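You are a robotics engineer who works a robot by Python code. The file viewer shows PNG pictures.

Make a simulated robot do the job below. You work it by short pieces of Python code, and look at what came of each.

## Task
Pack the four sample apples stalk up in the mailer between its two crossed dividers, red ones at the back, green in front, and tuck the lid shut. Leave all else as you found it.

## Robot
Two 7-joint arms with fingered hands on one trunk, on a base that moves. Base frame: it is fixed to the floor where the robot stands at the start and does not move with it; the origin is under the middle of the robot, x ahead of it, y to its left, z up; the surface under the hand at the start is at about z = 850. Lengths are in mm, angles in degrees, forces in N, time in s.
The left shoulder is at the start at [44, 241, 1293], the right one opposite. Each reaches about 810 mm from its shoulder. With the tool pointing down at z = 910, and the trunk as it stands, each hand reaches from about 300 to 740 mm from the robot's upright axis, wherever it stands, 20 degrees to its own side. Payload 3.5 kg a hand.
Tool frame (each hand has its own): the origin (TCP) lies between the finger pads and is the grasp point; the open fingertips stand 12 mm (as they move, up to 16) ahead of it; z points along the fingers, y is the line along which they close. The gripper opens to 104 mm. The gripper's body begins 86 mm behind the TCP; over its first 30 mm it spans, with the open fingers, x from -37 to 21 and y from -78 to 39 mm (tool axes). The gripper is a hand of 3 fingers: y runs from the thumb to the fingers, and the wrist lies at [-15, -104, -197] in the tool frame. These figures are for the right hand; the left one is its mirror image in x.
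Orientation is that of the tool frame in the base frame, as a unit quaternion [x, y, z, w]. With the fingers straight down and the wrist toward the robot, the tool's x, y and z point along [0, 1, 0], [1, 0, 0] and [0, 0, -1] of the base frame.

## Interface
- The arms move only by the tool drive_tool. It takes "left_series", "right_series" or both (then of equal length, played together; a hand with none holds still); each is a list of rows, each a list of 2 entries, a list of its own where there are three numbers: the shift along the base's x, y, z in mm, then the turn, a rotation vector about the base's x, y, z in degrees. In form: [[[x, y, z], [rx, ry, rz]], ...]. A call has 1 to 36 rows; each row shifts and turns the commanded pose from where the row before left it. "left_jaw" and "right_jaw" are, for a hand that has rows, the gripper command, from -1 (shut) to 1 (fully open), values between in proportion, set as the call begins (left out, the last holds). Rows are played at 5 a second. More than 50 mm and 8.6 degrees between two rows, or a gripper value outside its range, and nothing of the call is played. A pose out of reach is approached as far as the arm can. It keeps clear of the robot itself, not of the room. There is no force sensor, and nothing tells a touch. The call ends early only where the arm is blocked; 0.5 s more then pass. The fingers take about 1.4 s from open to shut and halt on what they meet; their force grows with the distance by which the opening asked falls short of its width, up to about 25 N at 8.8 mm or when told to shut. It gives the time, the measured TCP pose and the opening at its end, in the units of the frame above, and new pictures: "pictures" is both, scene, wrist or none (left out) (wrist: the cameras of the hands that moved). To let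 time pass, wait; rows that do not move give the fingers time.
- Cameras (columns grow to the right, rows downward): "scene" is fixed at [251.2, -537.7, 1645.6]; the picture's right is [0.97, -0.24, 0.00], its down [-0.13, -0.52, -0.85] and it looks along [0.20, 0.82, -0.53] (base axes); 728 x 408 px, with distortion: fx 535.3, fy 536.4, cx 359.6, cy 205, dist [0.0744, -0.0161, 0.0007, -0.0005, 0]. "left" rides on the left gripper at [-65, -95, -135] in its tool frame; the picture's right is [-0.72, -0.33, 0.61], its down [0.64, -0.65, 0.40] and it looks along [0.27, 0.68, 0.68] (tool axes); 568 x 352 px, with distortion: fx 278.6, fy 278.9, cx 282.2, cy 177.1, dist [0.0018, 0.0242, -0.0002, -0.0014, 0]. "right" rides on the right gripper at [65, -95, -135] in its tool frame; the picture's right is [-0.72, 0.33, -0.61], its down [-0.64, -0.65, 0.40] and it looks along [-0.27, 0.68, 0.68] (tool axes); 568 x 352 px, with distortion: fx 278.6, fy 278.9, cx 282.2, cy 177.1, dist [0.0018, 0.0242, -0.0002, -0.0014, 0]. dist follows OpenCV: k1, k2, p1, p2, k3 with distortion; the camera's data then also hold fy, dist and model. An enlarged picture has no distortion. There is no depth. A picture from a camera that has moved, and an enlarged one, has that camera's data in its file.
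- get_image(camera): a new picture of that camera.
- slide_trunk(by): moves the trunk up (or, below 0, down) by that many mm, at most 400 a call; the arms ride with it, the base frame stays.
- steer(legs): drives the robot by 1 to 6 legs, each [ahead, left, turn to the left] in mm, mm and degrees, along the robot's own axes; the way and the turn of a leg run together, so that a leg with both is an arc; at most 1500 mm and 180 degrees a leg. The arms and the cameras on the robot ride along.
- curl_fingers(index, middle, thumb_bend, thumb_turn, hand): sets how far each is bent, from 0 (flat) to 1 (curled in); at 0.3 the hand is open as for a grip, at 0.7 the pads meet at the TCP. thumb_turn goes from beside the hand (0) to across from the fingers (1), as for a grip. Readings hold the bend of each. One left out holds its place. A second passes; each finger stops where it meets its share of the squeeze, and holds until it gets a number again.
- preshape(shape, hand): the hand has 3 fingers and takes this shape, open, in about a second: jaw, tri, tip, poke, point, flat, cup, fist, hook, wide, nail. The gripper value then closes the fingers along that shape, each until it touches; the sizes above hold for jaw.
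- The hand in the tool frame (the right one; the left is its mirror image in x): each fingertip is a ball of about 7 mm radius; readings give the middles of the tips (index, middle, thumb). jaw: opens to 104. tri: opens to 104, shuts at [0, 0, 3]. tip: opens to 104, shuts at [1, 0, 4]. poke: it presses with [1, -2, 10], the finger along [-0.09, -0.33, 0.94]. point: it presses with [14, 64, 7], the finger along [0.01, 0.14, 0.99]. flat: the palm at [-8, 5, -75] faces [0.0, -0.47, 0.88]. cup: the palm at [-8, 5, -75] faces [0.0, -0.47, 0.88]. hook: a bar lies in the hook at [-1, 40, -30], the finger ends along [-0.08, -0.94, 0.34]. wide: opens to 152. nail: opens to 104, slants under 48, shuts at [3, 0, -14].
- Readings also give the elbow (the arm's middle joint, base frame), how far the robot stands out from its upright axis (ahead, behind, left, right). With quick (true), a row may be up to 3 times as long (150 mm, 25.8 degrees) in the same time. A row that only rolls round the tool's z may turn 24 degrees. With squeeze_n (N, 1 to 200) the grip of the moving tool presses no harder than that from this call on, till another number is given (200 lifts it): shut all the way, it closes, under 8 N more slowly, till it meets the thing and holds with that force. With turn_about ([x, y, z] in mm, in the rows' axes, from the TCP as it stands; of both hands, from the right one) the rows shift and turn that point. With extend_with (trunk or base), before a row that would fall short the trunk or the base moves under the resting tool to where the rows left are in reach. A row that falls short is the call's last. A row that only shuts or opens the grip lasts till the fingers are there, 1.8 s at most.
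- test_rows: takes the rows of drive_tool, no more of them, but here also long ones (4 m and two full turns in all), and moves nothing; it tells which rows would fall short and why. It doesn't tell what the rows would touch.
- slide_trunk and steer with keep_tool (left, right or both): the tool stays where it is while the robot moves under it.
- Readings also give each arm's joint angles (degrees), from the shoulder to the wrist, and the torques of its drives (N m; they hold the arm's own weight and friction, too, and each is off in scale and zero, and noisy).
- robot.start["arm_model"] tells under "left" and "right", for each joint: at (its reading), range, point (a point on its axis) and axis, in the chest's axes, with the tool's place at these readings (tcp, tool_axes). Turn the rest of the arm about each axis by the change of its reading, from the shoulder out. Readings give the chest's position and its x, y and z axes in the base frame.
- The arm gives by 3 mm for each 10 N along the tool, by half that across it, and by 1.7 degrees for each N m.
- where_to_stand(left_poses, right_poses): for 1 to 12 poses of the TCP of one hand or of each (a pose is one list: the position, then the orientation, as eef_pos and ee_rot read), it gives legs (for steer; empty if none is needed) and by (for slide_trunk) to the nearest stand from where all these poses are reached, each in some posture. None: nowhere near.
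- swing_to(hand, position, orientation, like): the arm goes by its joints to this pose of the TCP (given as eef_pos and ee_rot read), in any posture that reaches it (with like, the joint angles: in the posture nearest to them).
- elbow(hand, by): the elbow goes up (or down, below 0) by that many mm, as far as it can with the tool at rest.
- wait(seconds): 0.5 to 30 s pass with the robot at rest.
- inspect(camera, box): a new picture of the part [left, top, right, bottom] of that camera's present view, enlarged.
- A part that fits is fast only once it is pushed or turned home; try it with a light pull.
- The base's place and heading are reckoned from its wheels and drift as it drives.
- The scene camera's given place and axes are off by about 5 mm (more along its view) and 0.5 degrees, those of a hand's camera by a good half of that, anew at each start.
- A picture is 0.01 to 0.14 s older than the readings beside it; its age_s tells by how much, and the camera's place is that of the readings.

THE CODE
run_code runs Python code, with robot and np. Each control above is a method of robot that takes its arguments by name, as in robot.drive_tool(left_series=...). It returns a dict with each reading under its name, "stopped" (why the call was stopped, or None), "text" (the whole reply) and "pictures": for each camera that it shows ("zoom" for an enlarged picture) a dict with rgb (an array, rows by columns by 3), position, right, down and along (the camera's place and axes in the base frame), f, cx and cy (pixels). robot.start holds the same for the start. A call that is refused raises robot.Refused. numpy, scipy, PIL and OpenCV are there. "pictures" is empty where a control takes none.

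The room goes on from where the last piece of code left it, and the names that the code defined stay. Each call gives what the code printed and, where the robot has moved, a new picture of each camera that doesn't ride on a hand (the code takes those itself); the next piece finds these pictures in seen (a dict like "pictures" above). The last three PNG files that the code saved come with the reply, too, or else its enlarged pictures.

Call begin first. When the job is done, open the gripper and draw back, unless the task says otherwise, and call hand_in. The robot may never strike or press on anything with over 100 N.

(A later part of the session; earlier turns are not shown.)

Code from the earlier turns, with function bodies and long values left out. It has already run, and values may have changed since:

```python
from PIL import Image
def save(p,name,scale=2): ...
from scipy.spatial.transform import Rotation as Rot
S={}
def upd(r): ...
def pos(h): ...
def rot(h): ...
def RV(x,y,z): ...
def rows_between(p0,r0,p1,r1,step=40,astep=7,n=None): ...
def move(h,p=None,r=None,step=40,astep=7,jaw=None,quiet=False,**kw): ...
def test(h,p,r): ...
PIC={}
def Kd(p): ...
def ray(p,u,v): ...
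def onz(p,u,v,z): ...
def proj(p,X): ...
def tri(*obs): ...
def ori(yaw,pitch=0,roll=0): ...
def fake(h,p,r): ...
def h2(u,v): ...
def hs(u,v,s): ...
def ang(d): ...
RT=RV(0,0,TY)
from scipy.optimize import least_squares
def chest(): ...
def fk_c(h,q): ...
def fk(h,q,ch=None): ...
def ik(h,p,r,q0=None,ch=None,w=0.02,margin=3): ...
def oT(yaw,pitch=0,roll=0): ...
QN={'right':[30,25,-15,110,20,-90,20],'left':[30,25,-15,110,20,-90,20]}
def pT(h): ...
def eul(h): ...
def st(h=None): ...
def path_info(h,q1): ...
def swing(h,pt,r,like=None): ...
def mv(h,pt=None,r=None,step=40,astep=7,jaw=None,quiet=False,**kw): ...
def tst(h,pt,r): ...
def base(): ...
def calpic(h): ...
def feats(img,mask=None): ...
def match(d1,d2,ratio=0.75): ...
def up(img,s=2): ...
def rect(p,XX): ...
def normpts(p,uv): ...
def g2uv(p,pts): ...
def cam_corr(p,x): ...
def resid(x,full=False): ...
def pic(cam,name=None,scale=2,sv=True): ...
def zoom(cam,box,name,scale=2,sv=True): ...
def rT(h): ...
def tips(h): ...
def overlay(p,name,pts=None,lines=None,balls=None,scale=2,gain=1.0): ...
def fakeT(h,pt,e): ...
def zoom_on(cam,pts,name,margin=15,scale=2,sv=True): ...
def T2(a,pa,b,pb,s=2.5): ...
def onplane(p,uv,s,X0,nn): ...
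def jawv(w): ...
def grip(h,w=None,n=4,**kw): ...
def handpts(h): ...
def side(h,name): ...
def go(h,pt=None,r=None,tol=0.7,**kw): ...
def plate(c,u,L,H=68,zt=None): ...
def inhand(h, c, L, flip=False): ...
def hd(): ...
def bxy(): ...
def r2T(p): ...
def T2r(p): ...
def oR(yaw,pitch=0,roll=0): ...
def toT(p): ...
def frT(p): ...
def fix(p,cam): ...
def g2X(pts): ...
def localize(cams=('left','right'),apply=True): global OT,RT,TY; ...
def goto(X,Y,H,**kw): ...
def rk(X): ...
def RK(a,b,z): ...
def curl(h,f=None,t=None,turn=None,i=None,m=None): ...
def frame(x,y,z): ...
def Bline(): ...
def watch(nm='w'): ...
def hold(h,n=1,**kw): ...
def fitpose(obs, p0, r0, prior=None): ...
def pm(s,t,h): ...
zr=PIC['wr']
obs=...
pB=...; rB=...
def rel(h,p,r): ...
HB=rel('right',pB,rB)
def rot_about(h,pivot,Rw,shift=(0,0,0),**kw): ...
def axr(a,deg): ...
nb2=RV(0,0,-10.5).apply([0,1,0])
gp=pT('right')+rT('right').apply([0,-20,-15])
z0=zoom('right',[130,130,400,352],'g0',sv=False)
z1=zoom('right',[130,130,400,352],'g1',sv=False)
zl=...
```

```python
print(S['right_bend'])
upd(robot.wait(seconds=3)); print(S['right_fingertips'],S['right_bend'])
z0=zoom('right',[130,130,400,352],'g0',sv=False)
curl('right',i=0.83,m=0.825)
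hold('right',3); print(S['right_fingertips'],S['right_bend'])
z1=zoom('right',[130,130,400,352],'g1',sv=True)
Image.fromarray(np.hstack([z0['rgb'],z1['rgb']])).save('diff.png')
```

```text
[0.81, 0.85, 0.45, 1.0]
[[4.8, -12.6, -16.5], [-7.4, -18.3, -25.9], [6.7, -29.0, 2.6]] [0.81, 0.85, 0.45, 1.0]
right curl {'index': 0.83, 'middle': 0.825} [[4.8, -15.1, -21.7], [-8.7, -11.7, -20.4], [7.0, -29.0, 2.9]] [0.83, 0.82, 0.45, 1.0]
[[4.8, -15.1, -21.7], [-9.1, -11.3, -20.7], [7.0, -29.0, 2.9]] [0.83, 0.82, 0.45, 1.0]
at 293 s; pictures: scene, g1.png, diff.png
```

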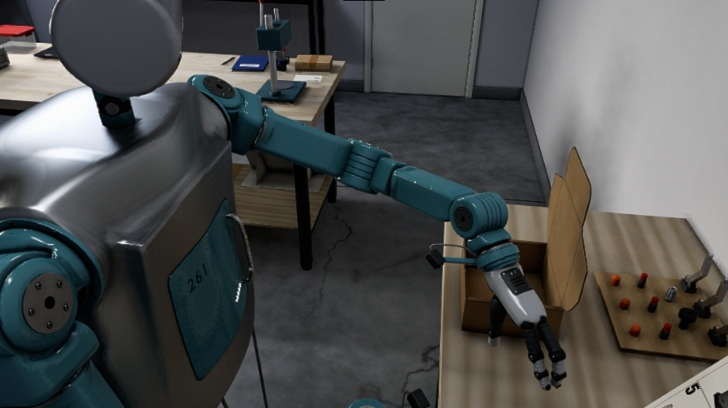

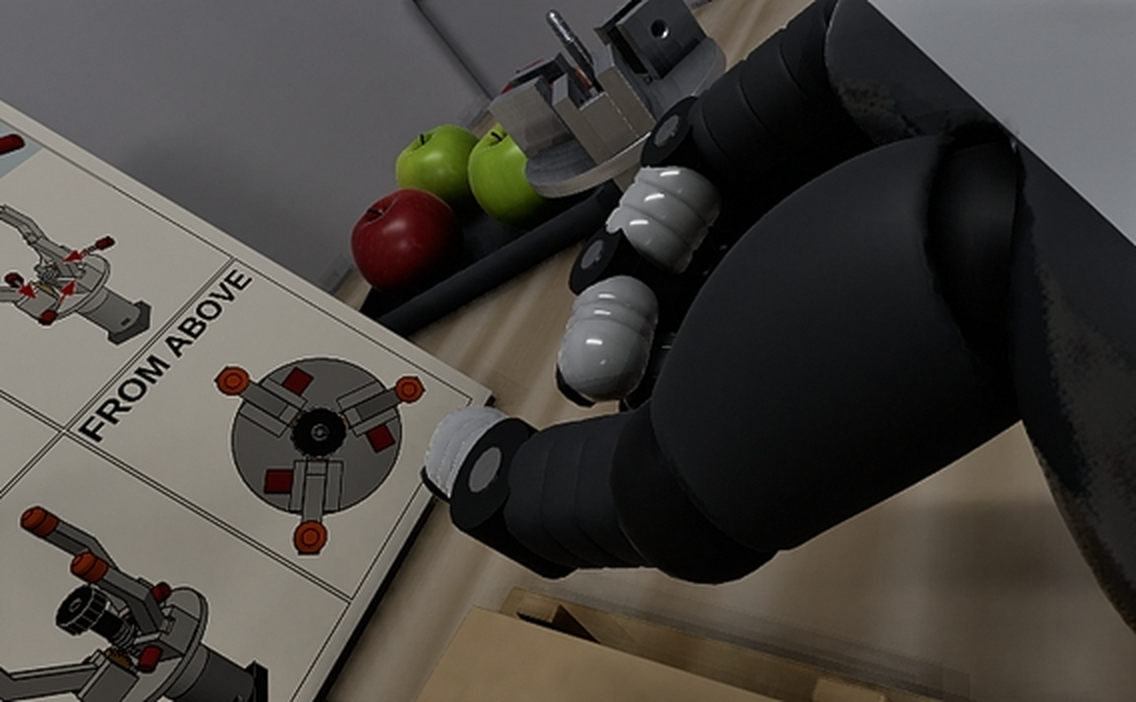

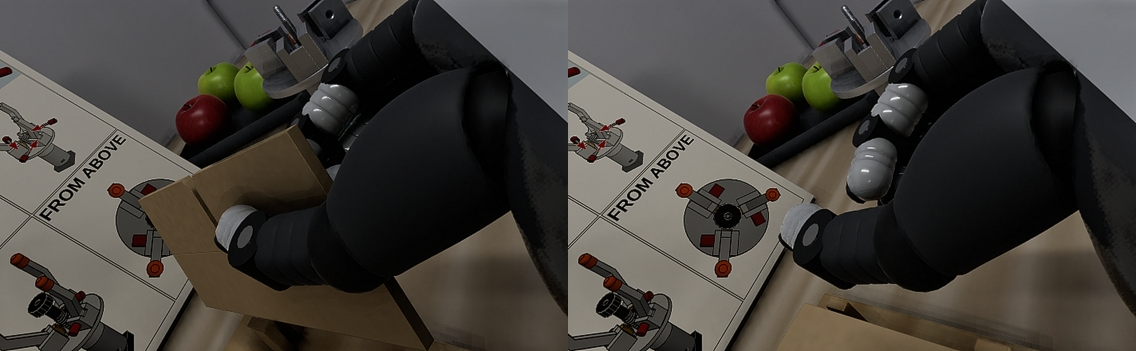

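```python
mv('right',pT('right')+[-60,0,60])
zl=zoom_on('left',[[500,90,860],[740,30,860],[490,-50,860],[700,-110,860],[690,-70,933],[530,-20,950]],'rkl',scale=2.5)
```

```text
right T [ 514.5  -53.1 1034. ] ypr [-91.2   4.4  79.2] w 13.4 q [11, 13, -39, 109, 113, 83, -27] elb [ 112. -123. 1002.] stop None
at 296 s; pictures: scene, rkl.png
```

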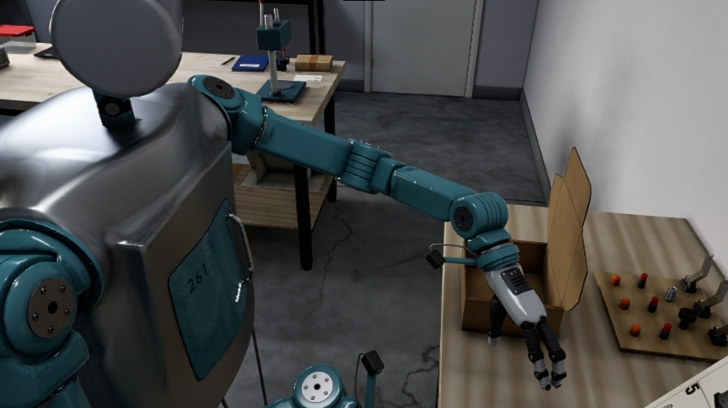

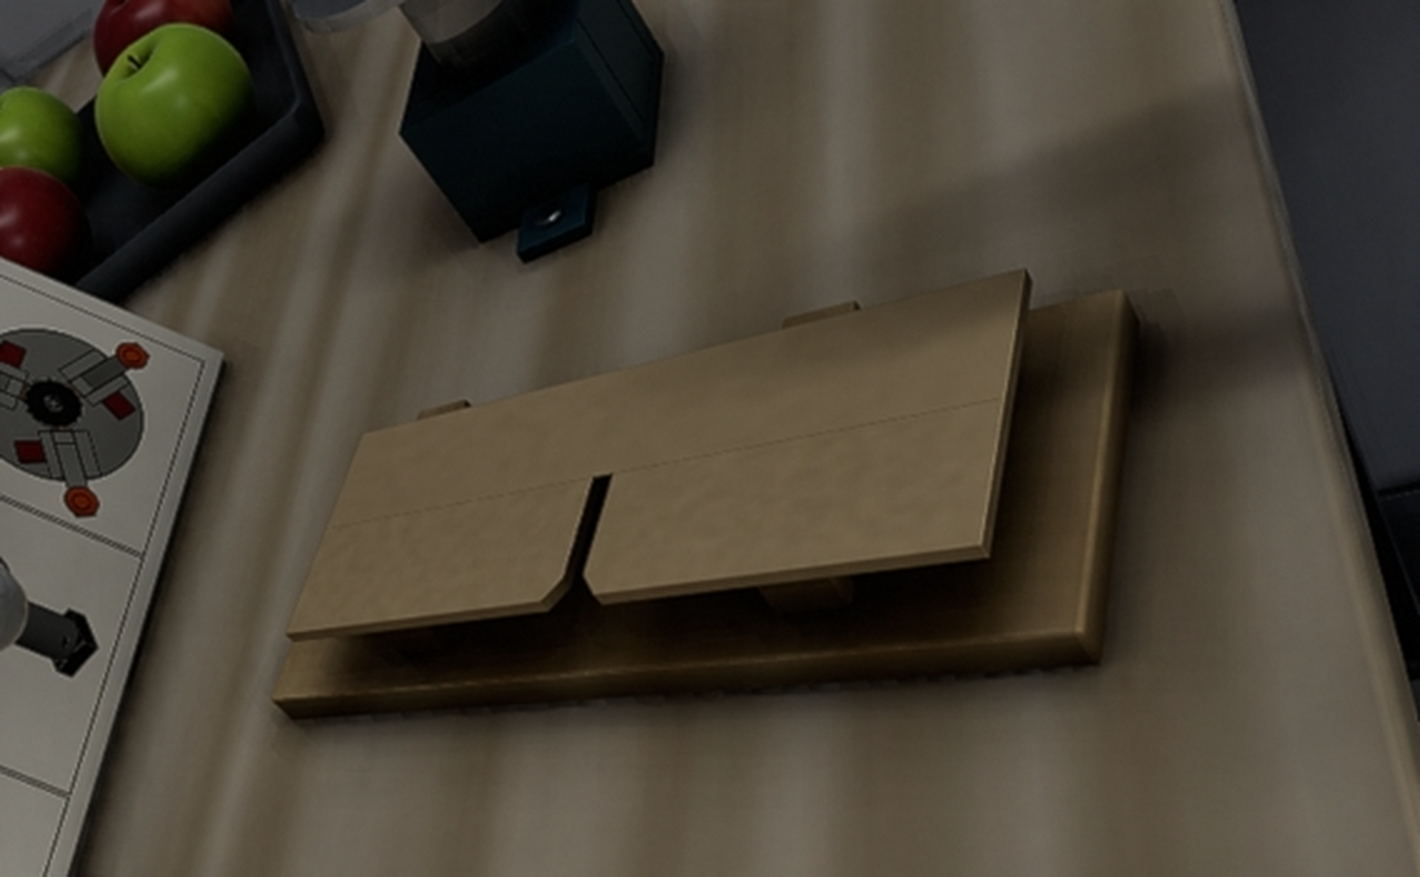

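```python
obs=[(zl,pm(81,-1,-34),(363,434),2.5),(zl,pm(-81,-1,-34),(1025,269),2.5),(zl,pm(-81,-1,34),(983,545),2.5),(zl,pm(81,-1,34),(286,633),2.5),(zl,pm(2.4,-1,0),(593,477),2.5),(zl,pm(-2.4,-1,0),(613,474),2.5)]
pB,rB=fitpose(obs,[612,-20,887],RV(0,0,-12)*RV(-90,0,0)); print(pB,rB.as_euler('ZYX',degrees=True))
for uv in [(363,434),(1025,269),(983,545),(286,633)]: print(onz(zl,*hs(*uv,2.5),888))
for uv in [(1122,291),(1084,631),(275,698)]: print('rack',onz(zl,*hs(*uv,2.5),863))
```

```text
fit rms 0.3 max 0.6
[604.01  -1.58 891.38] [ -9.28   0.07 -90.75]
[683.13 -55.01 888.  ]
[520.03 -28.82 888.  ]
[530.84  40.89 888.  ]
[694.16  14.47 888.  ]
rack [509.16 -41.22 863.  ]
rack [522.44  45.22 863.  ]
rack [716.17  13.89 863.  ]
at 296 s; pictures: none, as the robot has not moved
```

```python
upd(robot.preshape(shape='jaw',hand='right'))
mv('right',[480,-160,1080],quiet=True)
uB=RV(0,0,-9.3).apply([1,0,0]); cB=np.array([605.5,-4.5,887.5])
gL=cB+16*uB
mv('left',gL+[0,0,90],oT(-99.3),jaw=jawv(88))
go('left',gL+[0,0,30],oT(-99.3))
def plate_lines(p,r,L,t=1):
    return [np.array(p)+r.apply([pm(-L/2,t,-34),pm(L/2,t,-34),pm(L/2,t,34),pm(6.5,t,34),pm(2.4,t,29),pm(2.4,t,0),pm(-2.4,t,0),pm(-2.4,t,29),pm(-6.5,t,34),pm(-L/2,t,34),pm(-L/2,t,-34)])]
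z=zoom('left',[200,120,568,352],'zt',sv=False); overlay(z,'chk',lines=plate_lines(cB,RV(0,0,-9.3)*RV(-90,0,0),162,-1),gain=1.4)
```

```text
!! ['left hand out of reach, approached as far as the arm can: row 4 (row 4: the arm is stretched; short by 9.0 mm and 2.0 degrees)']
left T [606.2  85.6 996.9] ypr [-78.5   6.9   1.2] w 91.6 q [78, -14, -56, 15, 89, -59, -66] elb [ 337.  313. 1230.] stop None
!! ['left hand out of reach, approached as far as the arm can: row 1 (row 1: the arm is stretched; short by 29.0 mm and 5.0 degrees)']
left T [605.   82.9 995.9] ypr [-79.    7.    1.4] w 89.6 q [78, -15, -56, 12, 90, -59, -68] elb [ 332.  308. 1232.] stop None
at 303 s; pictures: scene, chk.png
```

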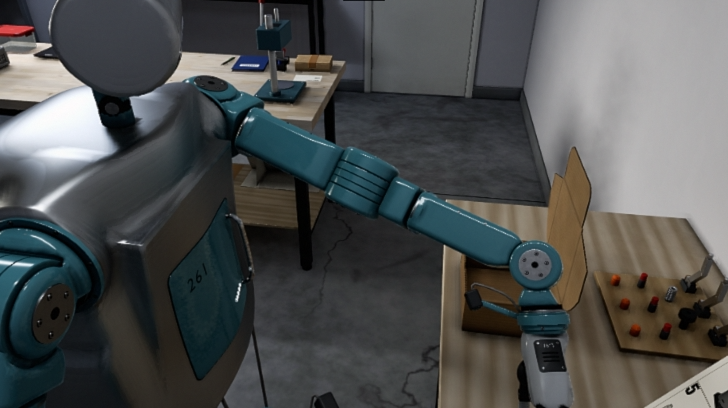

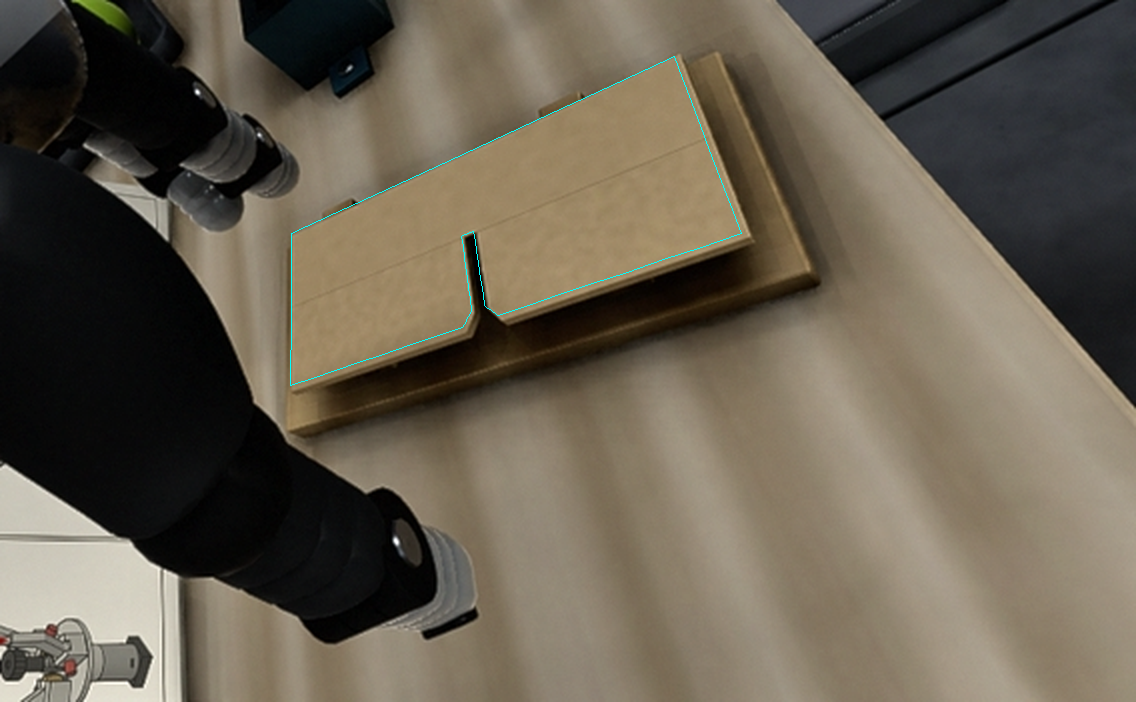

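```python
mv('left',[560,200,1040],oT(-60,10))
q,e=ik('right',frT([520,-60,1120]),oT(20,15),QN['right']); print(q,e); path_info('right',q)
```

```text
left T [ 558.3  200.5 1039.7] ypr [-59.9  10.1  -0. ] w 90.6 q [71, 29, -70, 86, 77, -50, -10] elb [ 312.  532. 1194.] stop None
[ 34.6   29.05  -7.67 121.81  38.87 -90.05   8.97] 0.001961513347858514
[ 480. -159. 1080.] [  69. -212. 1024.] [ 286.  -49. 1094.]
[ 514.  -76. 1229.] [ 100. -212. 1028.] [ 316.  -63. 1125.]
[ 495.   27. 1286.] [ 131. -213. 1035.] [ 342.  -78. 1160.]
[ 490.   84. 1243.] [ 160. -213. 1046.] [ 362.  -93. 1199.]
[ 514.   50. 1167.] [ 188. -214. 1061.] [ 375. -110. 1241.]
[ 520.  -60. 1120.] [ 214. -215. 1078.] [ 382. -126. 1284.]
at 307 s; pictures: scene
```

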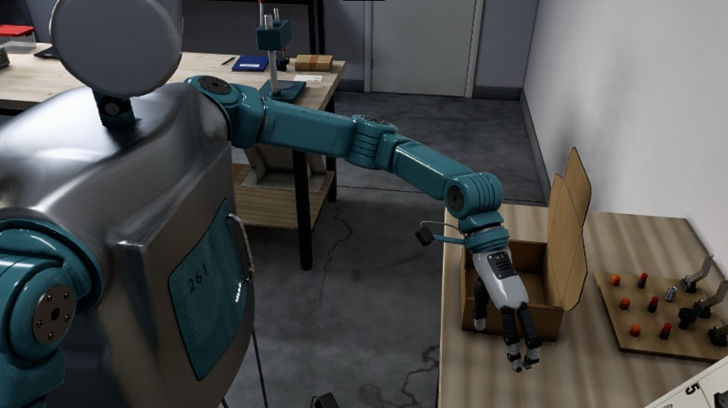

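```python
mv('left',[500,330,1100],oT(-35,15))
r=swing('right',[520,-60,1120],oT(20,15),q)
goto(110,100,0); localize(); st()
tst('left',gL+[0,0,90],oT(-99.3)); print(ik('left',frT(gL),oT(-99.3)))
```

```text
left T [ 503.1  331.1 1100.5] ypr [-34.9  14.9   0.2] w 90.6 q [66, 58, -62, 122, 56, -54, 30] elb [ 218.  651. 1218.] stop None
right T [ 519.4  -60.  1118.8] ypr [20.  15.1 -0.1] w 96.8 q [41, 48, -25, 122, 47, -76, 24] elb [ 204. -286. 1145.] stop None
base T [106.22 103.68] -0.15185661069838474 out [582.0, 240.0, 555.0, 534.0] chest z 1293.3
drift [ 3.19 -1.08  0.12 -0.13] n [2098, 3468] rms 0.2463936857002676
left T [ 602.6  264.9 1100. ] ypr [-35.1  14.9   0.2] w 90.6 q [67, 58, -64, 122, 56, -53, 31] elb [ 322.  586. 1219.] stop None
right T [ 619.7 -126.5 1120.5] ypr [20.1 15.1  0.1] w 96.8 q [41, 48, -25, 122, 47, -76, 24] elb [ 303. -354. 1140.] stop None
every row is in reach
left fingertips at the last pose, as now bent (base frame): [[535.0, -291.0, 972.0], [548.0, -302.0, 974.0], [594.0, -209.0, 975.0]]
(array([ 68.  , -20.  , -59.91,  11.8 ,  85.58, -62.7 , -82.5 ]), np.float64(8.889094209834878))
at 319 s; pictures: scene
```

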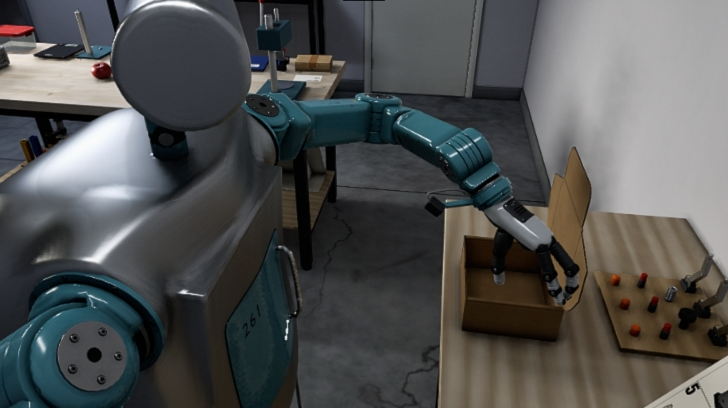

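```python
mv('right',[600,-220,1160],oT(20,15))
r=upd(robot.slide_trunk(by=-70)); base()
print(ik('left',frT(gL),oT(-99.3)))
mv('left',[600,150,1020],oT(-70,5))
mv('left',gL+[0,0,80],oT(-99.3),jaw=jawv(88))
go('left',gL+[0,0,30],oT(-99.3))
z=zoom('left',[200,120,568,352],'zt',sv=False); overlay(z,'chk',lines=plate_lines(cB,RV(0,0,-9.3)*RV(-90,0,0),162,-1),gain=1.4)
```

```text
right T [ 601.3 -219.5 1160.4] ypr [20.1 15.1  0.1] w 96.8 q [34, 64, -10, 120, 66, -70, 15] elb [ 248. -406. 1184.] stop None
base T [109.57 102.46] -0.03116012720487049 out [562.0, 240.0, 547.0, 597.0] chest z 1222.3
(array([ 66.95,  -9.69, -53.64,  44.39,  72.34, -73.6 , -60.44]), np.float64(0.05373662791132069))
left T [ 598.8  149.5 1019.8] ypr [-69.9   5.2   0. ] w 90.6 q [68, 31, -55, 103, 77, -71, -10] elb [ 414.  479. 1107.] stop None
left T [623.8  -6.2 966.9] ypr [-99.4  -0.4   0. ] w 90.6 q [79, -5, -66, 52, 88, -74, -51] elb [ 461.  292. 1142.] stop None
left T [620.7  -6.2 917.3] ypr [-99.4   0.2   0.2] w 90.6 q [79, -4, -78, 49, 98, -64, -56] elb [ 455.  298. 1135.] stop None
at 331 s; pictures: scene, chk.png
```

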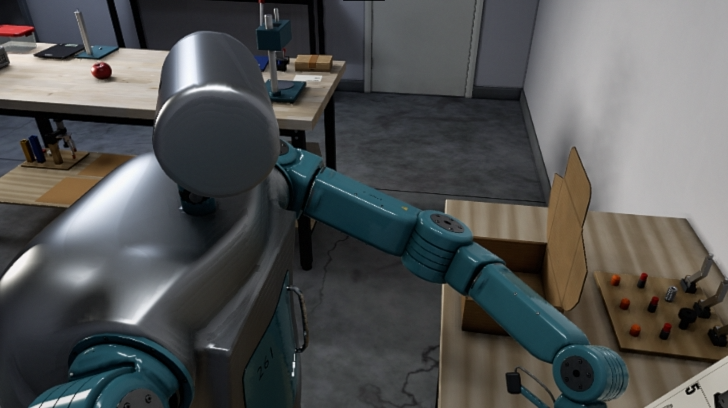

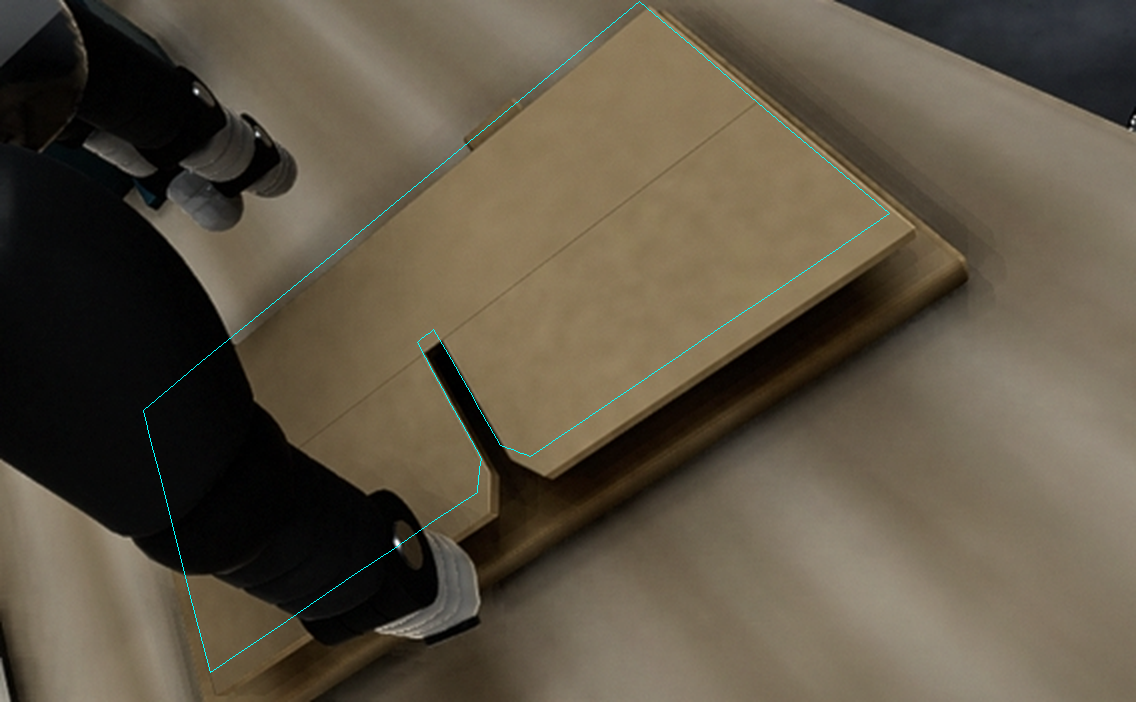

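```python
obs=[(z,pm(-81,-1,-34),(651,8),2),(z,pm(-81,-1,34),(914,229),2),(z,pm(-6.5,-1,34),(551,475),2),(z,pm(-2.4,-1,0),(441,340),2),(z,pm(2.4,-1,0),(425,352),2),(z,pm(6.5,-1,34),(492,512),2),(z,pm(81,-1,34),(216,693),2)]
pB,rB=fitpose(obs,cB,RV(0,0,-9.3)*RV(-90,0,0)); print(pB,rB.as_euler('ZYX',degrees=True))
gL=np.array([pB[0],pB[1],888])+17*uB
go('left',gL,oT(-99.3),step=10)
grip('left',None,n=8,squeeze_n=6)
z0=zoom('left',[200,120,568,352],'g0',sv=False)
mv('left',gL+[0,0,15],step=5)
z1=zoom('left',[200,120,568,352],'g1'); print(S['left_fingertips'])
Image.fromarray(np.hstack([z0['rgb'],z1['rgb']])).save('diff.png')
```

```text
fit rms 0.77 max 1.4
[605.41  -0.33 888.64] [ -8.81  -1.46 -92.95]
left T [620.4  -4.1 889.1] ypr [-99.1   0.   -0.1] w 90.6 q [77, -4, -82, 46, 101, -61, -59] elb [ 456.  290. 1126.] stop None
left w 61.6 [[-4.3, 46.4, 5.6], [11.4, 36.0, 3.3], [-0.9, -31.7, 2.1]] [0.39, 0.48, 0.51, 1.0] None
left T [623.5  -2.9 902.6] ypr [-99.1   0.1   0. ] w 61.4 q [78, -4, -81, 47, 101, -62, -58] elb [ 459.  294. 1133.] stop None
[[-5.1, 46.6, 3.4], [11.4, 36.0, 3.3], [-0.9, -31.7, 2.1]]
at 340 s; pictures: scene, g1.png, diff.png
```

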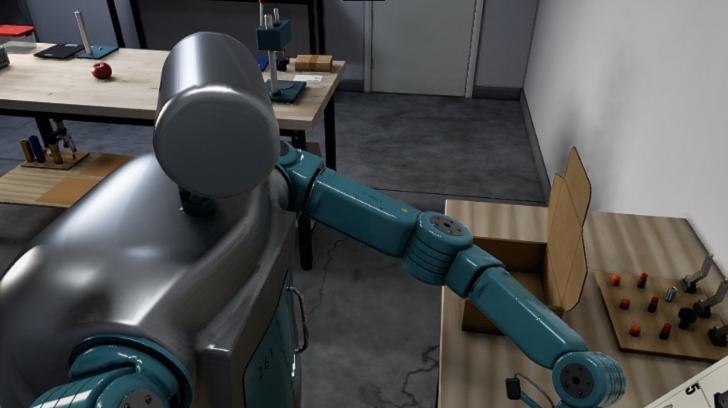

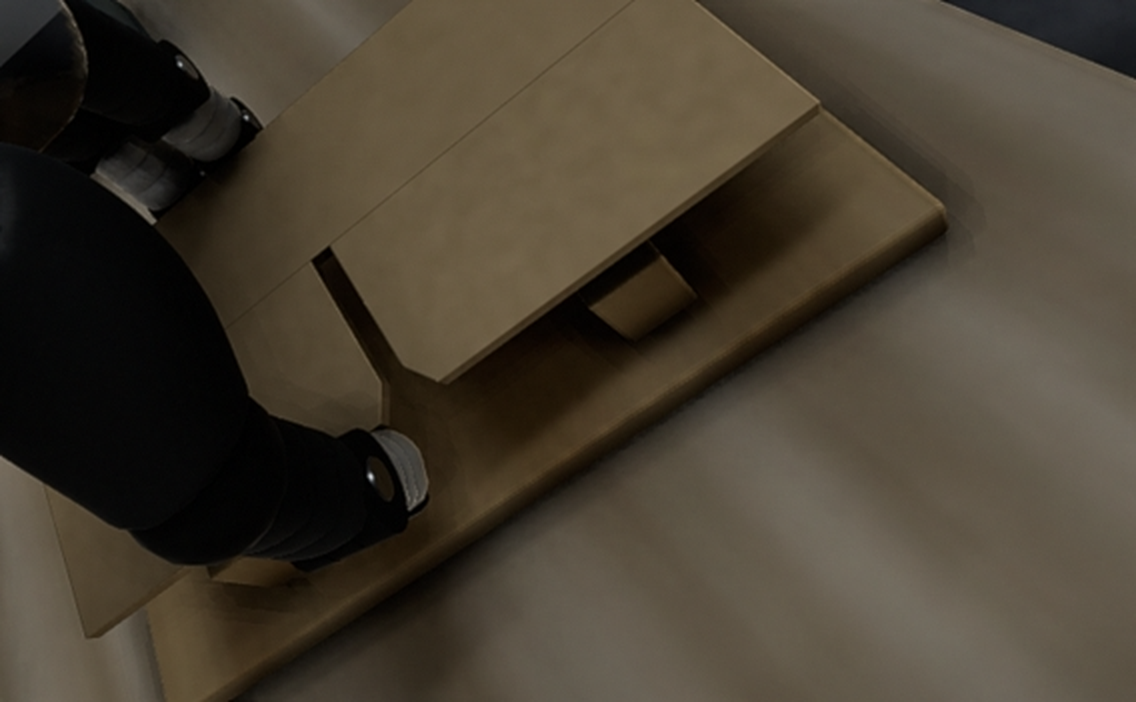

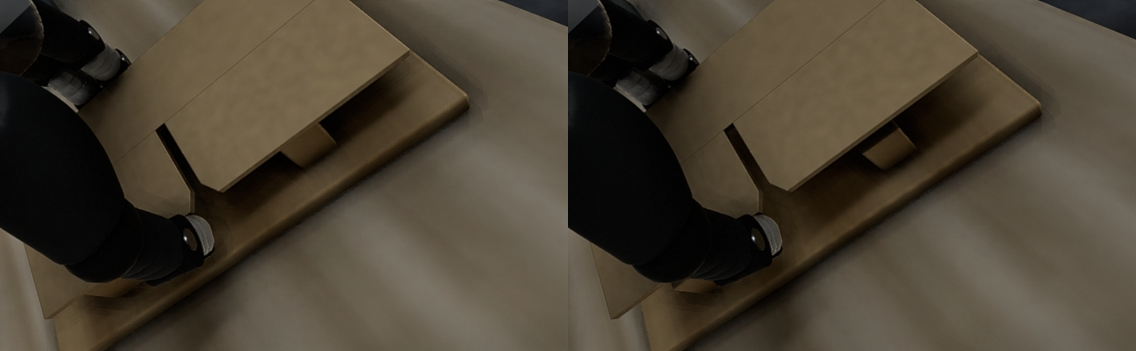

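```python
HL=oT(0,0,-90)
mv('left',[640,100,925],step=20)
tst('left',[635,110,948],HL)
```

```text
left T [640.  101.8 926.7] ypr [-99.1   0.1   0. ] w 60.0 q [80, 14, -79, 62, 104, -67, -60] elb [ 458.  382. 1141.] stop None
every row is in reach
left fingertips at the last pose, as now bent (base frame): [[665.0, -173.0, 950.0], [656.0, -168.0, 934.0], [594.0, -141.0, 946.0]]
at 344 s; pictures: scene
```

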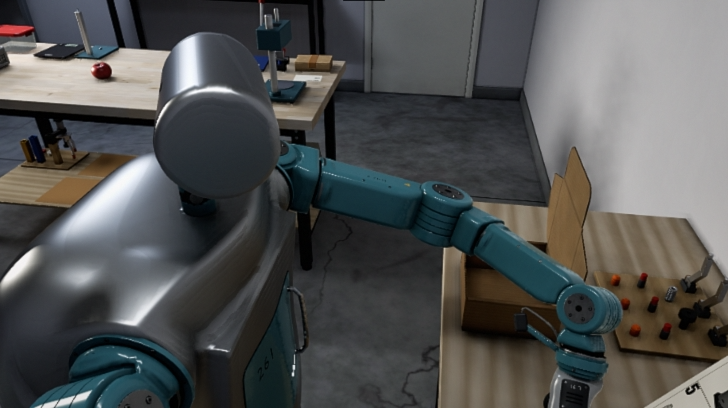

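```python
def simpath(h,pt,r,body=None,n=6,q0=None,start=None):
    p0,r0=(pT(h),rot(h)) if start is None else start; q=np.array(S[h+'_joint angles'] if q0 is None else q0,float); rv=(r*r0.inv()).as_rotvec()
    for t in np.linspace(0,1,n+1)[1:]:
        p=p0+(np.array(pt)-p0)*t; rr=Rot.from_rotvec(rv*t)*r0; q,e=ik(h,frT(p),rr,q); pts=toT(fk(h,q)[2])
        s=''
        if body is not None: X=p+(RT.inv()*rr).apply(body); s='body %s %s'%(X.min(0).round(),X.max(0).round())
        print(q.round().astype(int).tolist(),round(e,1),'elb',pts[3].round(),'wr',pts[5].round(),s)
    return q
bodyB=np.array([[x,y,0] for x in(-98,64) for y in (-26,42)])
simpath('left',[635,110,948],HL,bodyB)
```

```text
[74, 16, -71, 58, 112, -66, -55] 0.0 elb [ 450.  400. 1116.] wr [ 684.  247. 1096.] body [541.  58. 912.] [705. 131. 959.]
[68, 19, -65, 58, 119, -62, -48] 0.0 elb [ 434.  418. 1089.] wr [ 679.  286. 1059.] body [543.  49. 897.] [709. 139. 990.]
[59, 22, -58, 62, 124, -56, -39] 0.0 elb [ 409.  435. 1056.] wr [ 658.  313. 1018.] body [552.  51. 886.] [ 708.  141. 1017.]
[49, 25, -52, 69, 130, -45, -30] 0.0 elb [ 376.  451. 1025.] wr [623. 327. 981.] body [568.  62. 879.] [ 702.  136. 1037.]
[38, 26, -45, 78, 130, -33, -19] 0.0 elb [335. 456. 992.] wr [579. 325. 951.] body [588.  83. 878.] [ 691.  125. 1047.]
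[28, 26, -42, 87, 130, -18, -7] 0.0 elb [295. 455. 968.] wr [531. 307. 933.] body [609. 110. 884.] [ 677.  110. 1046.]
at 344 s; pictures: none, as the robot has not moved
```

```python
mv('left',[640,80,950],step=20)
mv('left',[635,70,985],HL,astep=5)
print(S['left_fingertips'])
mv('left',[635,105,948],HL,step=15)
mv('right',[600,-110,1110],oT(70,10))
pic('left','l10'); pic('right','r10')
```

```text
left T [640.3  78.1 947.2] ypr [-99.1  -0.    0. ] w 60.0 q [83, 11, -80, 60, 105, -67, -57] elb [ 466.  371. 1155.] stop None
left T [635.3  71.6 986.2] ypr [ -0.1  -0.1 -89.8] w 59.5 q [39, 29, -57, 93, 140, -4, -7] elb [334. 466. 996.] stop None
[[-5.1, 46.3, 4.5], [11.1, 34.4, 3.2], [-0.9, -31.7, 2.1]]
left T [633.3 105.  947.2] ypr [ -0.2   0.  -89.9] w 59.5 q [30, 27, -46, 87, 138, -15, -13] elb [302. 459. 974.] stop None
right T [ 599.6 -109.9 1111.5] ypr [70.1  9.9  0.1] w 96.8 q [63, 46, -27, 101, 95, -88, -27] elb [ 366. -347. 1123.] stop None
at 357 s; pictures: scene, l10.png, r10.png
```

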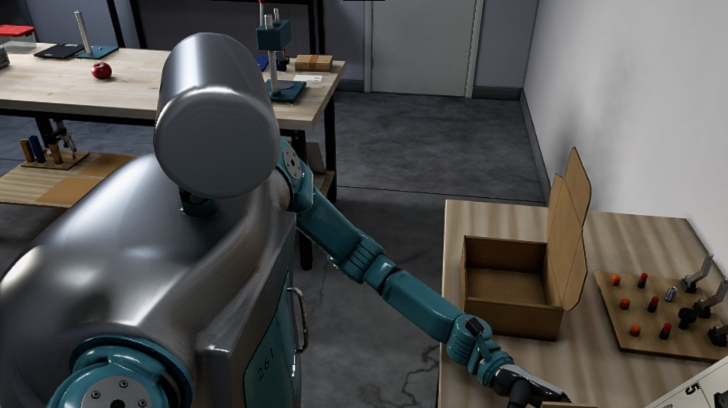

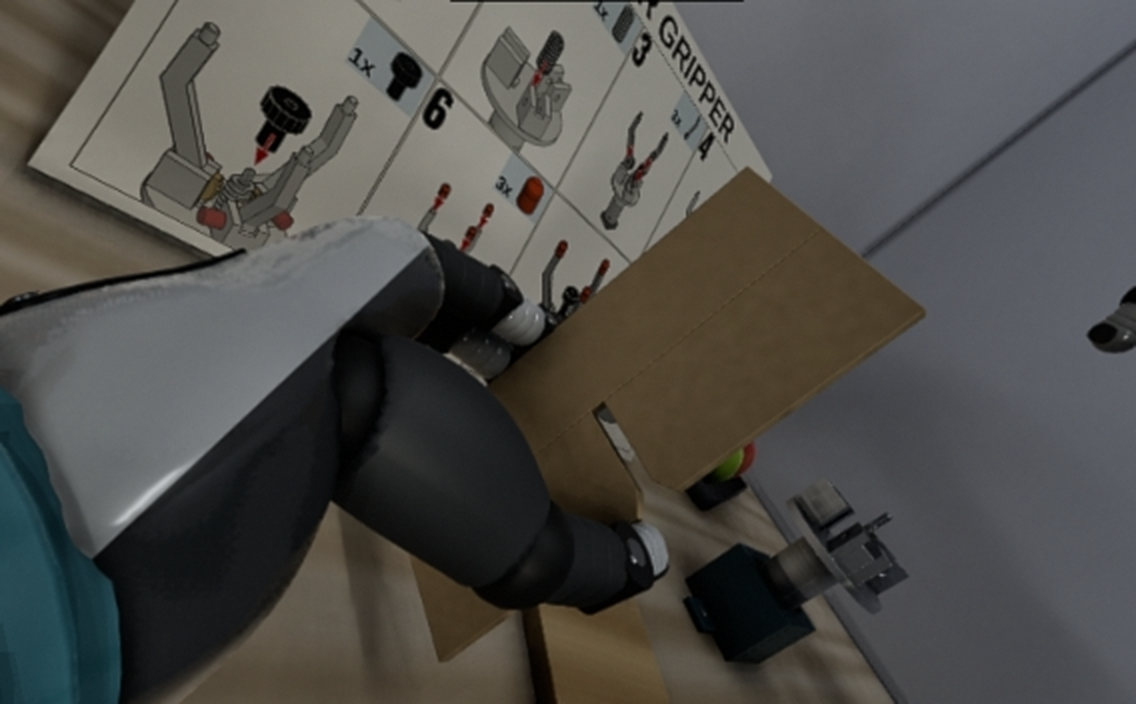

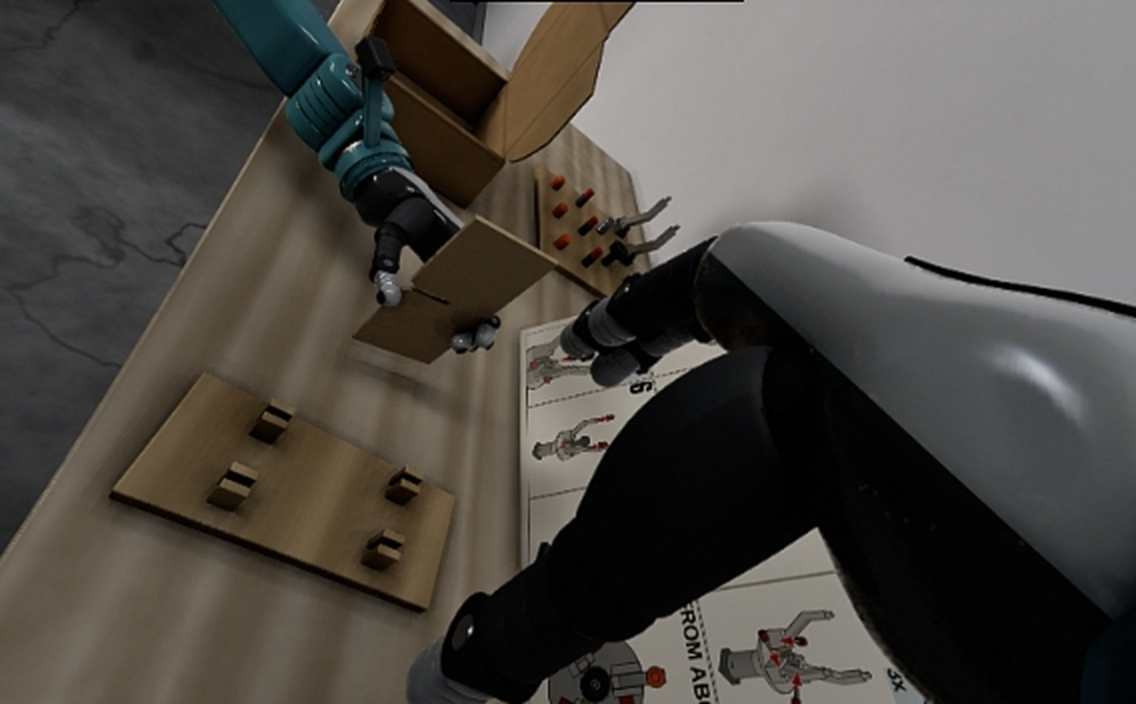

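```python
zr=zoom('right',[160,95,295,195],'zr',scale=2)
zl=PIC['l10']
# model: slot side (+z) toward the robot, -x end up; face t=-1 faces the left hand
r0=frame([0,0,-1],[0,-1,0],[-1,0,0])
obs=[(zl,pm(-81,-1,-34),(747,166),2),(zl,pm(-81,-1,34),(924,309),2),(zl,pm(-6.5,-1,34),(680,486),2),(zl,pm(-2.4,-1,0),(603,402),2),(zl,pm(2.4,-1,0),(592,411),2),(zl,pm(81,-1,34),(438,659),2)]
pB,rB=fitpose(obs,[641,108,965],r0); print(pB,rB.as_matrix())
overlay(zr,'zr',lines=plate_lines(pB,rB,162,1),gain=1.3)
```

```text
fit rms 0.54 max 1.0
[642.67 109.14 965.3 ] [[-0.05  0.17 -0.98]
 [ 0.11 -0.98 -0.18]
 [-0.99 -0.12  0.03]]
at 359 s; pictures: zr.png
```

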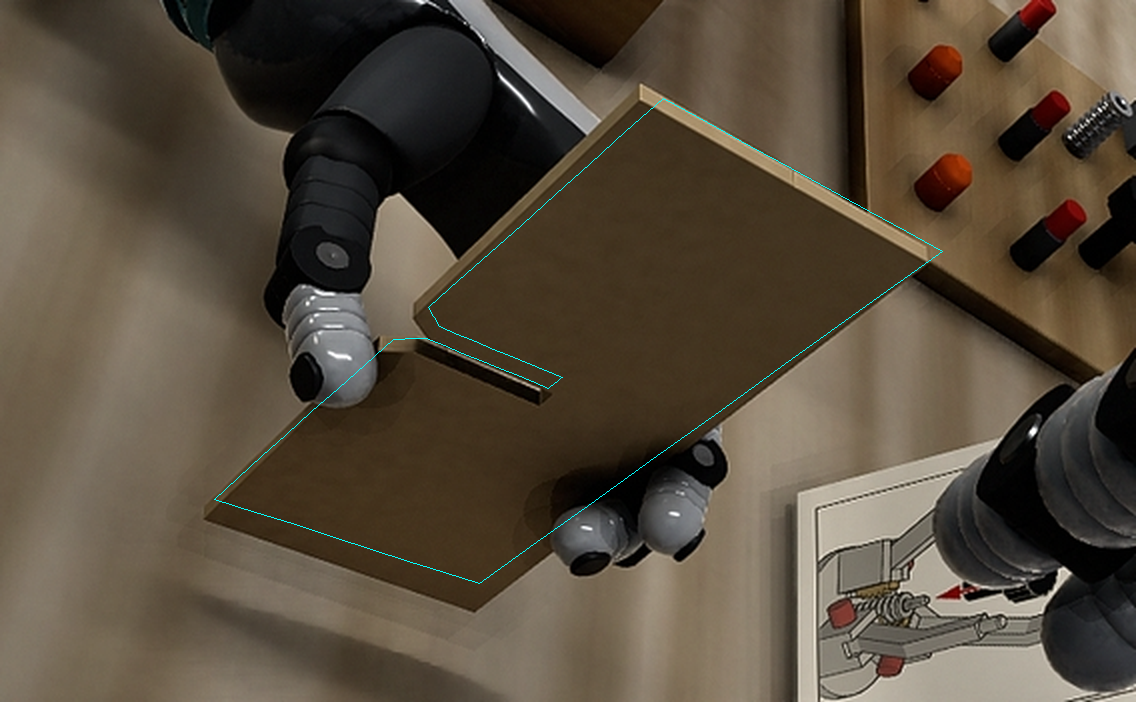

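```python
obs2=[(zr,pm(-81,1,34),(641,97),2),(zr,pm(-81,1,-34),(927,259),2),(zr,pm(-6.5,1,34),(414,317),2),(zr,pm(-2.4,1,0),(552,394),2),(zr,pm(2.4,1,0),(540,405),2),(zr,pm(81,1,34),(204,518),2),(zr,pm(81,1,-34),(475,611),2)]
pB,rB=fitpose(obs2,pB,rB); print(pB,rB.as_matrix())
pB3,rB3=fitpose(obs+obs2,pB,rB); print(pB3,rB3.as_matrix())
```

```text
fit rms 0.67 max 1.3
[641.71 105.75 963.05] [[-0.03  0.13 -0.99]
 [ 0.08 -0.99 -0.13]
 [-1.   -0.09  0.02]]
fit rms 2.02 max 4.2
[642.36 106.56 963.22] [[-0.03  0.13 -0.99]
 [ 0.08 -0.99 -0.13]
 [-1.   -0.08  0.02]]
at 359 s; pictures: none, as the robot has not moved
```

```python
zd=rB.apply([1,0,0]); yd=-rB.apply([0,1,0]); Rg=frame(np.cross(yd,zd),yd,zd)
pg=pB+rB.apply([-49,0,0])+Rg.apply([2,1.5,0])
print(pg); simpath('right',pg-zd*70,RT*Rg,n=3)
mv('right',pg-zd*75,RT*Rg,jaw=jawv(30))
go('right',pg-zd*50,RT*Rg)
z=zoom('right',[130,130,400,352],'zt',sv=False); overlay(z,'chk',lines=plate_lines(pB,rB,162,1),gain=1.4)
```

```text
[ 640.86  102.88 1012.02]
[69, 34, -34, 94, 92, -90, -31] 0.0 elb [ 411. -297. 1122.] wr [ 605. -173. 1282.] 
[75, 23, -41, 82, 90, -91, -37] 0.0 elb [ 444. -239. 1134.] wr [ 641.  -99. 1276.] 
[80, 9, -46, 65, 89, -92, -48] 0.0 elb [ 466. -167. 1157.] wr [ 676.  -21. 1269.] 
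right T [ 644.6   96.2 1084.1] ypr [97.   4.9  1.1] w 30.0 q [80, 9, -45, 64, 88, -92, -48] elb [ 467. -162. 1158.] stop None
right T [ 644.2   97.5 1061.6] ypr [97.5  5.   0.9] w 31.1 q [78, 9, -46, 65, 87, -91, -49] elb [ 463. -164. 1146.] stop None
at 365 s; pictures: scene, chk.png
```

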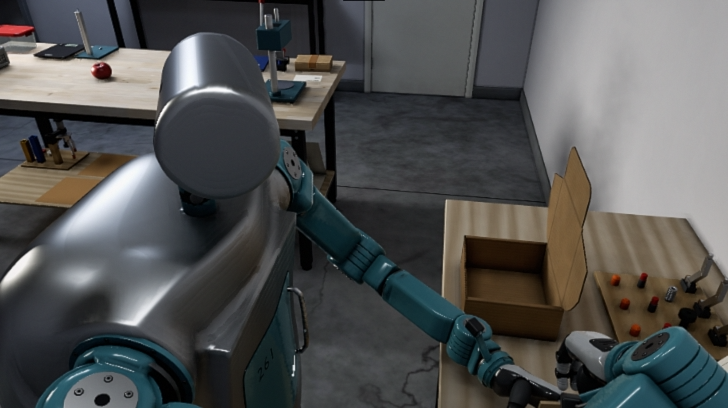

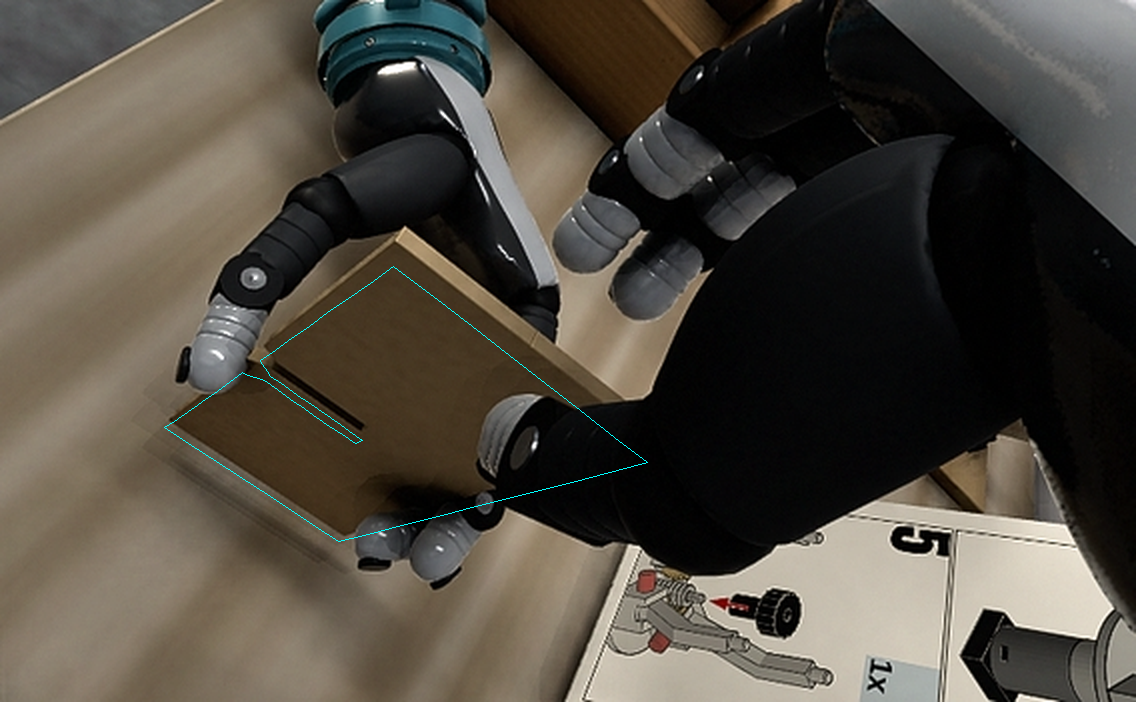

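```python
obs3=[(z,pm(-81,1,34),(397,240),2),(z,pm(-81,1,0),(533,348),2),(z,pm(-6.5,1,34),(267,346),2),(z,pm(-2.4,1,0),(366,426),2),(z,pm(81,1,34),(170,419),2),(z,pm(81,1,-34),(341,537),2)]
pB,rB=fitpose(obs3,pB,rB,prior=[0.1,0.1,0.5,0.3,0.3,0.3]); print(pB,rB.as_matrix())
zd=rB.apply([1,0,0]); yd=-rB.apply([0,1,0]); Rg=frame(np.cross(yd,zd),yd,zd)
pg=pB+rB.apply([-49,0,0])+Rg.apply([2,1.5,0]); print(pg)
go('right',pg-zd*50,RT*Rg); go('right',pg,RT*Rg,step=15)
grip('right',None,n=6,squeeze_n=8)
z0=zoom('right',[130,130,400,352],'g0',sv=False)
grip('left',92,n=4)
z1=zoom('right',[130,130,400,352],'g1',sv=False); print(S['right_fingertips'])
Image.fromarray(np.hstack([z0['rgb'],z1['rgb']])).save('diff.png'); pic('left','l10')
```

```text
fit rms 0.54 max 1.1
[640.12 108.23 964.64] [[-0.02  0.11 -0.99]
 [ 0.07 -0.99 -0.11]
 [-1.   -0.08  0.01]]
[ 638.77  105.88 1013.62]
right T [ 640.4  102.9 1062.2] ypr [96.2  4.7  0.9] w 31.1 q [78, 9, -46, 67, 86, -90, -47] elb [ 464. -166. 1140.] stop None
right T [ 637.7  106.5 1013.7] ypr [95.8  4.2  0.6] w 31.1 q [72, 10, -47, 69, 83, -86, -48] elb [ 455. -170. 1116.] stop None
right w 2.4 [[5.7, 4.3, 2.3], [-10.6, 4.6, 4.6], [-0.3, -10.9, 2.4]] [0.71, 0.71, 0.67, 1.0] None
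left w 92.2 [[-6.2, 52.7, 4.6], [11.4, 53.1, 4.4], [0.4, -53.4, 2.4]] [0.34, 0.35, 0.35, 0.98] None
[[6.0, 6.3, 3.3], [-10.6, 4.6, 4.6], [0.9, -9.8, 2.4]]
at 374 s; pictures: scene, diff.png, l10.png
```

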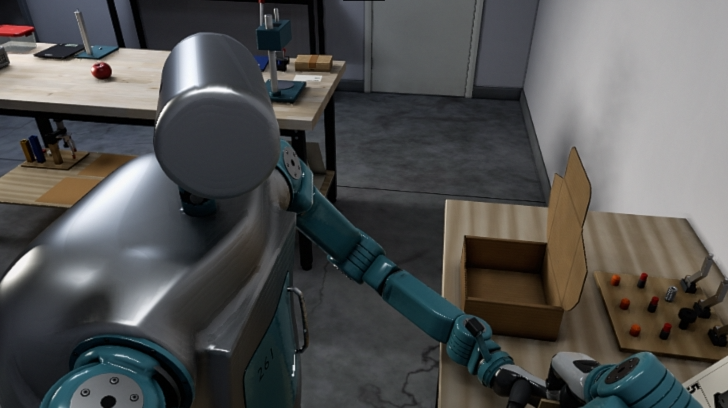

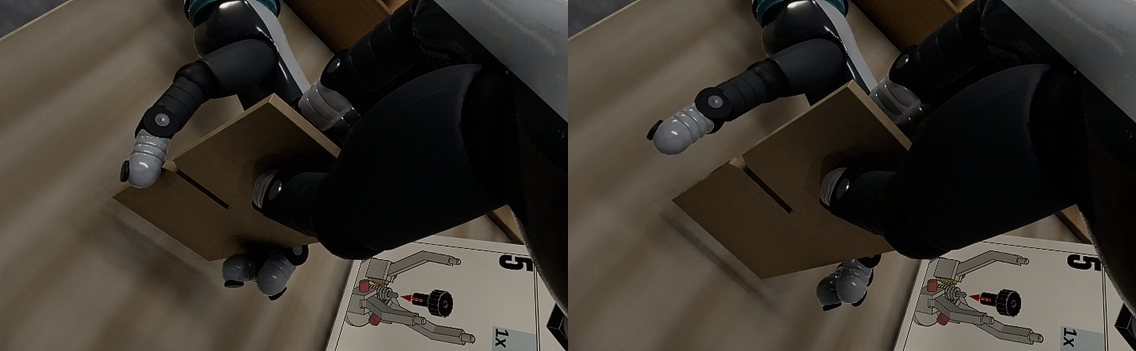

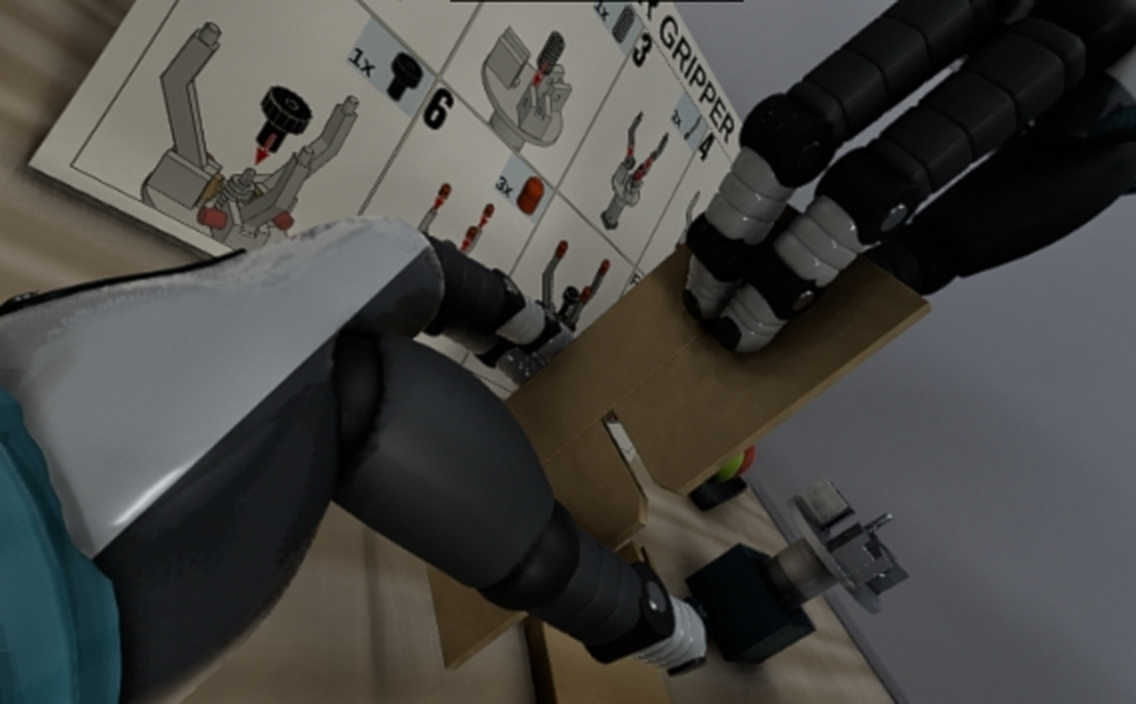

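```python
mv('left',pT('left')+[0,45,0]); mv('left',[600,200,1050],oT(-30,5,-40)); mv('left',[520,260,1020],oT(-45,15))
def gz(name='g',sv=False): return zoom('right',[110,130,380,352],name,sv=sv)
z=gz('zt',True); print(S['right_fingertips'])
pic('left','l10')
```

```text
left T [633.1 150.3 948.8] ypr [ -0.2   0.  -89.9] w 92.2 q [28, 31, -41, 88, 139, -21, -13] elb [289. 479. 980.] stop None
left T [ 600.8  197.9 1049.3] ypr [-30.1   5.3 -39.9] w 92.2 q [81, 54, -78, 104, 106, -40, 20] elb [ 367.  572. 1174.] stop None
left T [ 521.7  261.9 1020.3] ypr [-44.9  15.1  -0.1] w 92.2 q [83, 73, -84, 139, 56, -41, 33] elb [ 283.  621. 1196.] stop None
[[5.4, 6.1, 4.0], [-10.1, 2.9, 2.9], [0.9, -9.8, 2.4]]
at 379 s; pictures: scene, zt.png, l10.png
```

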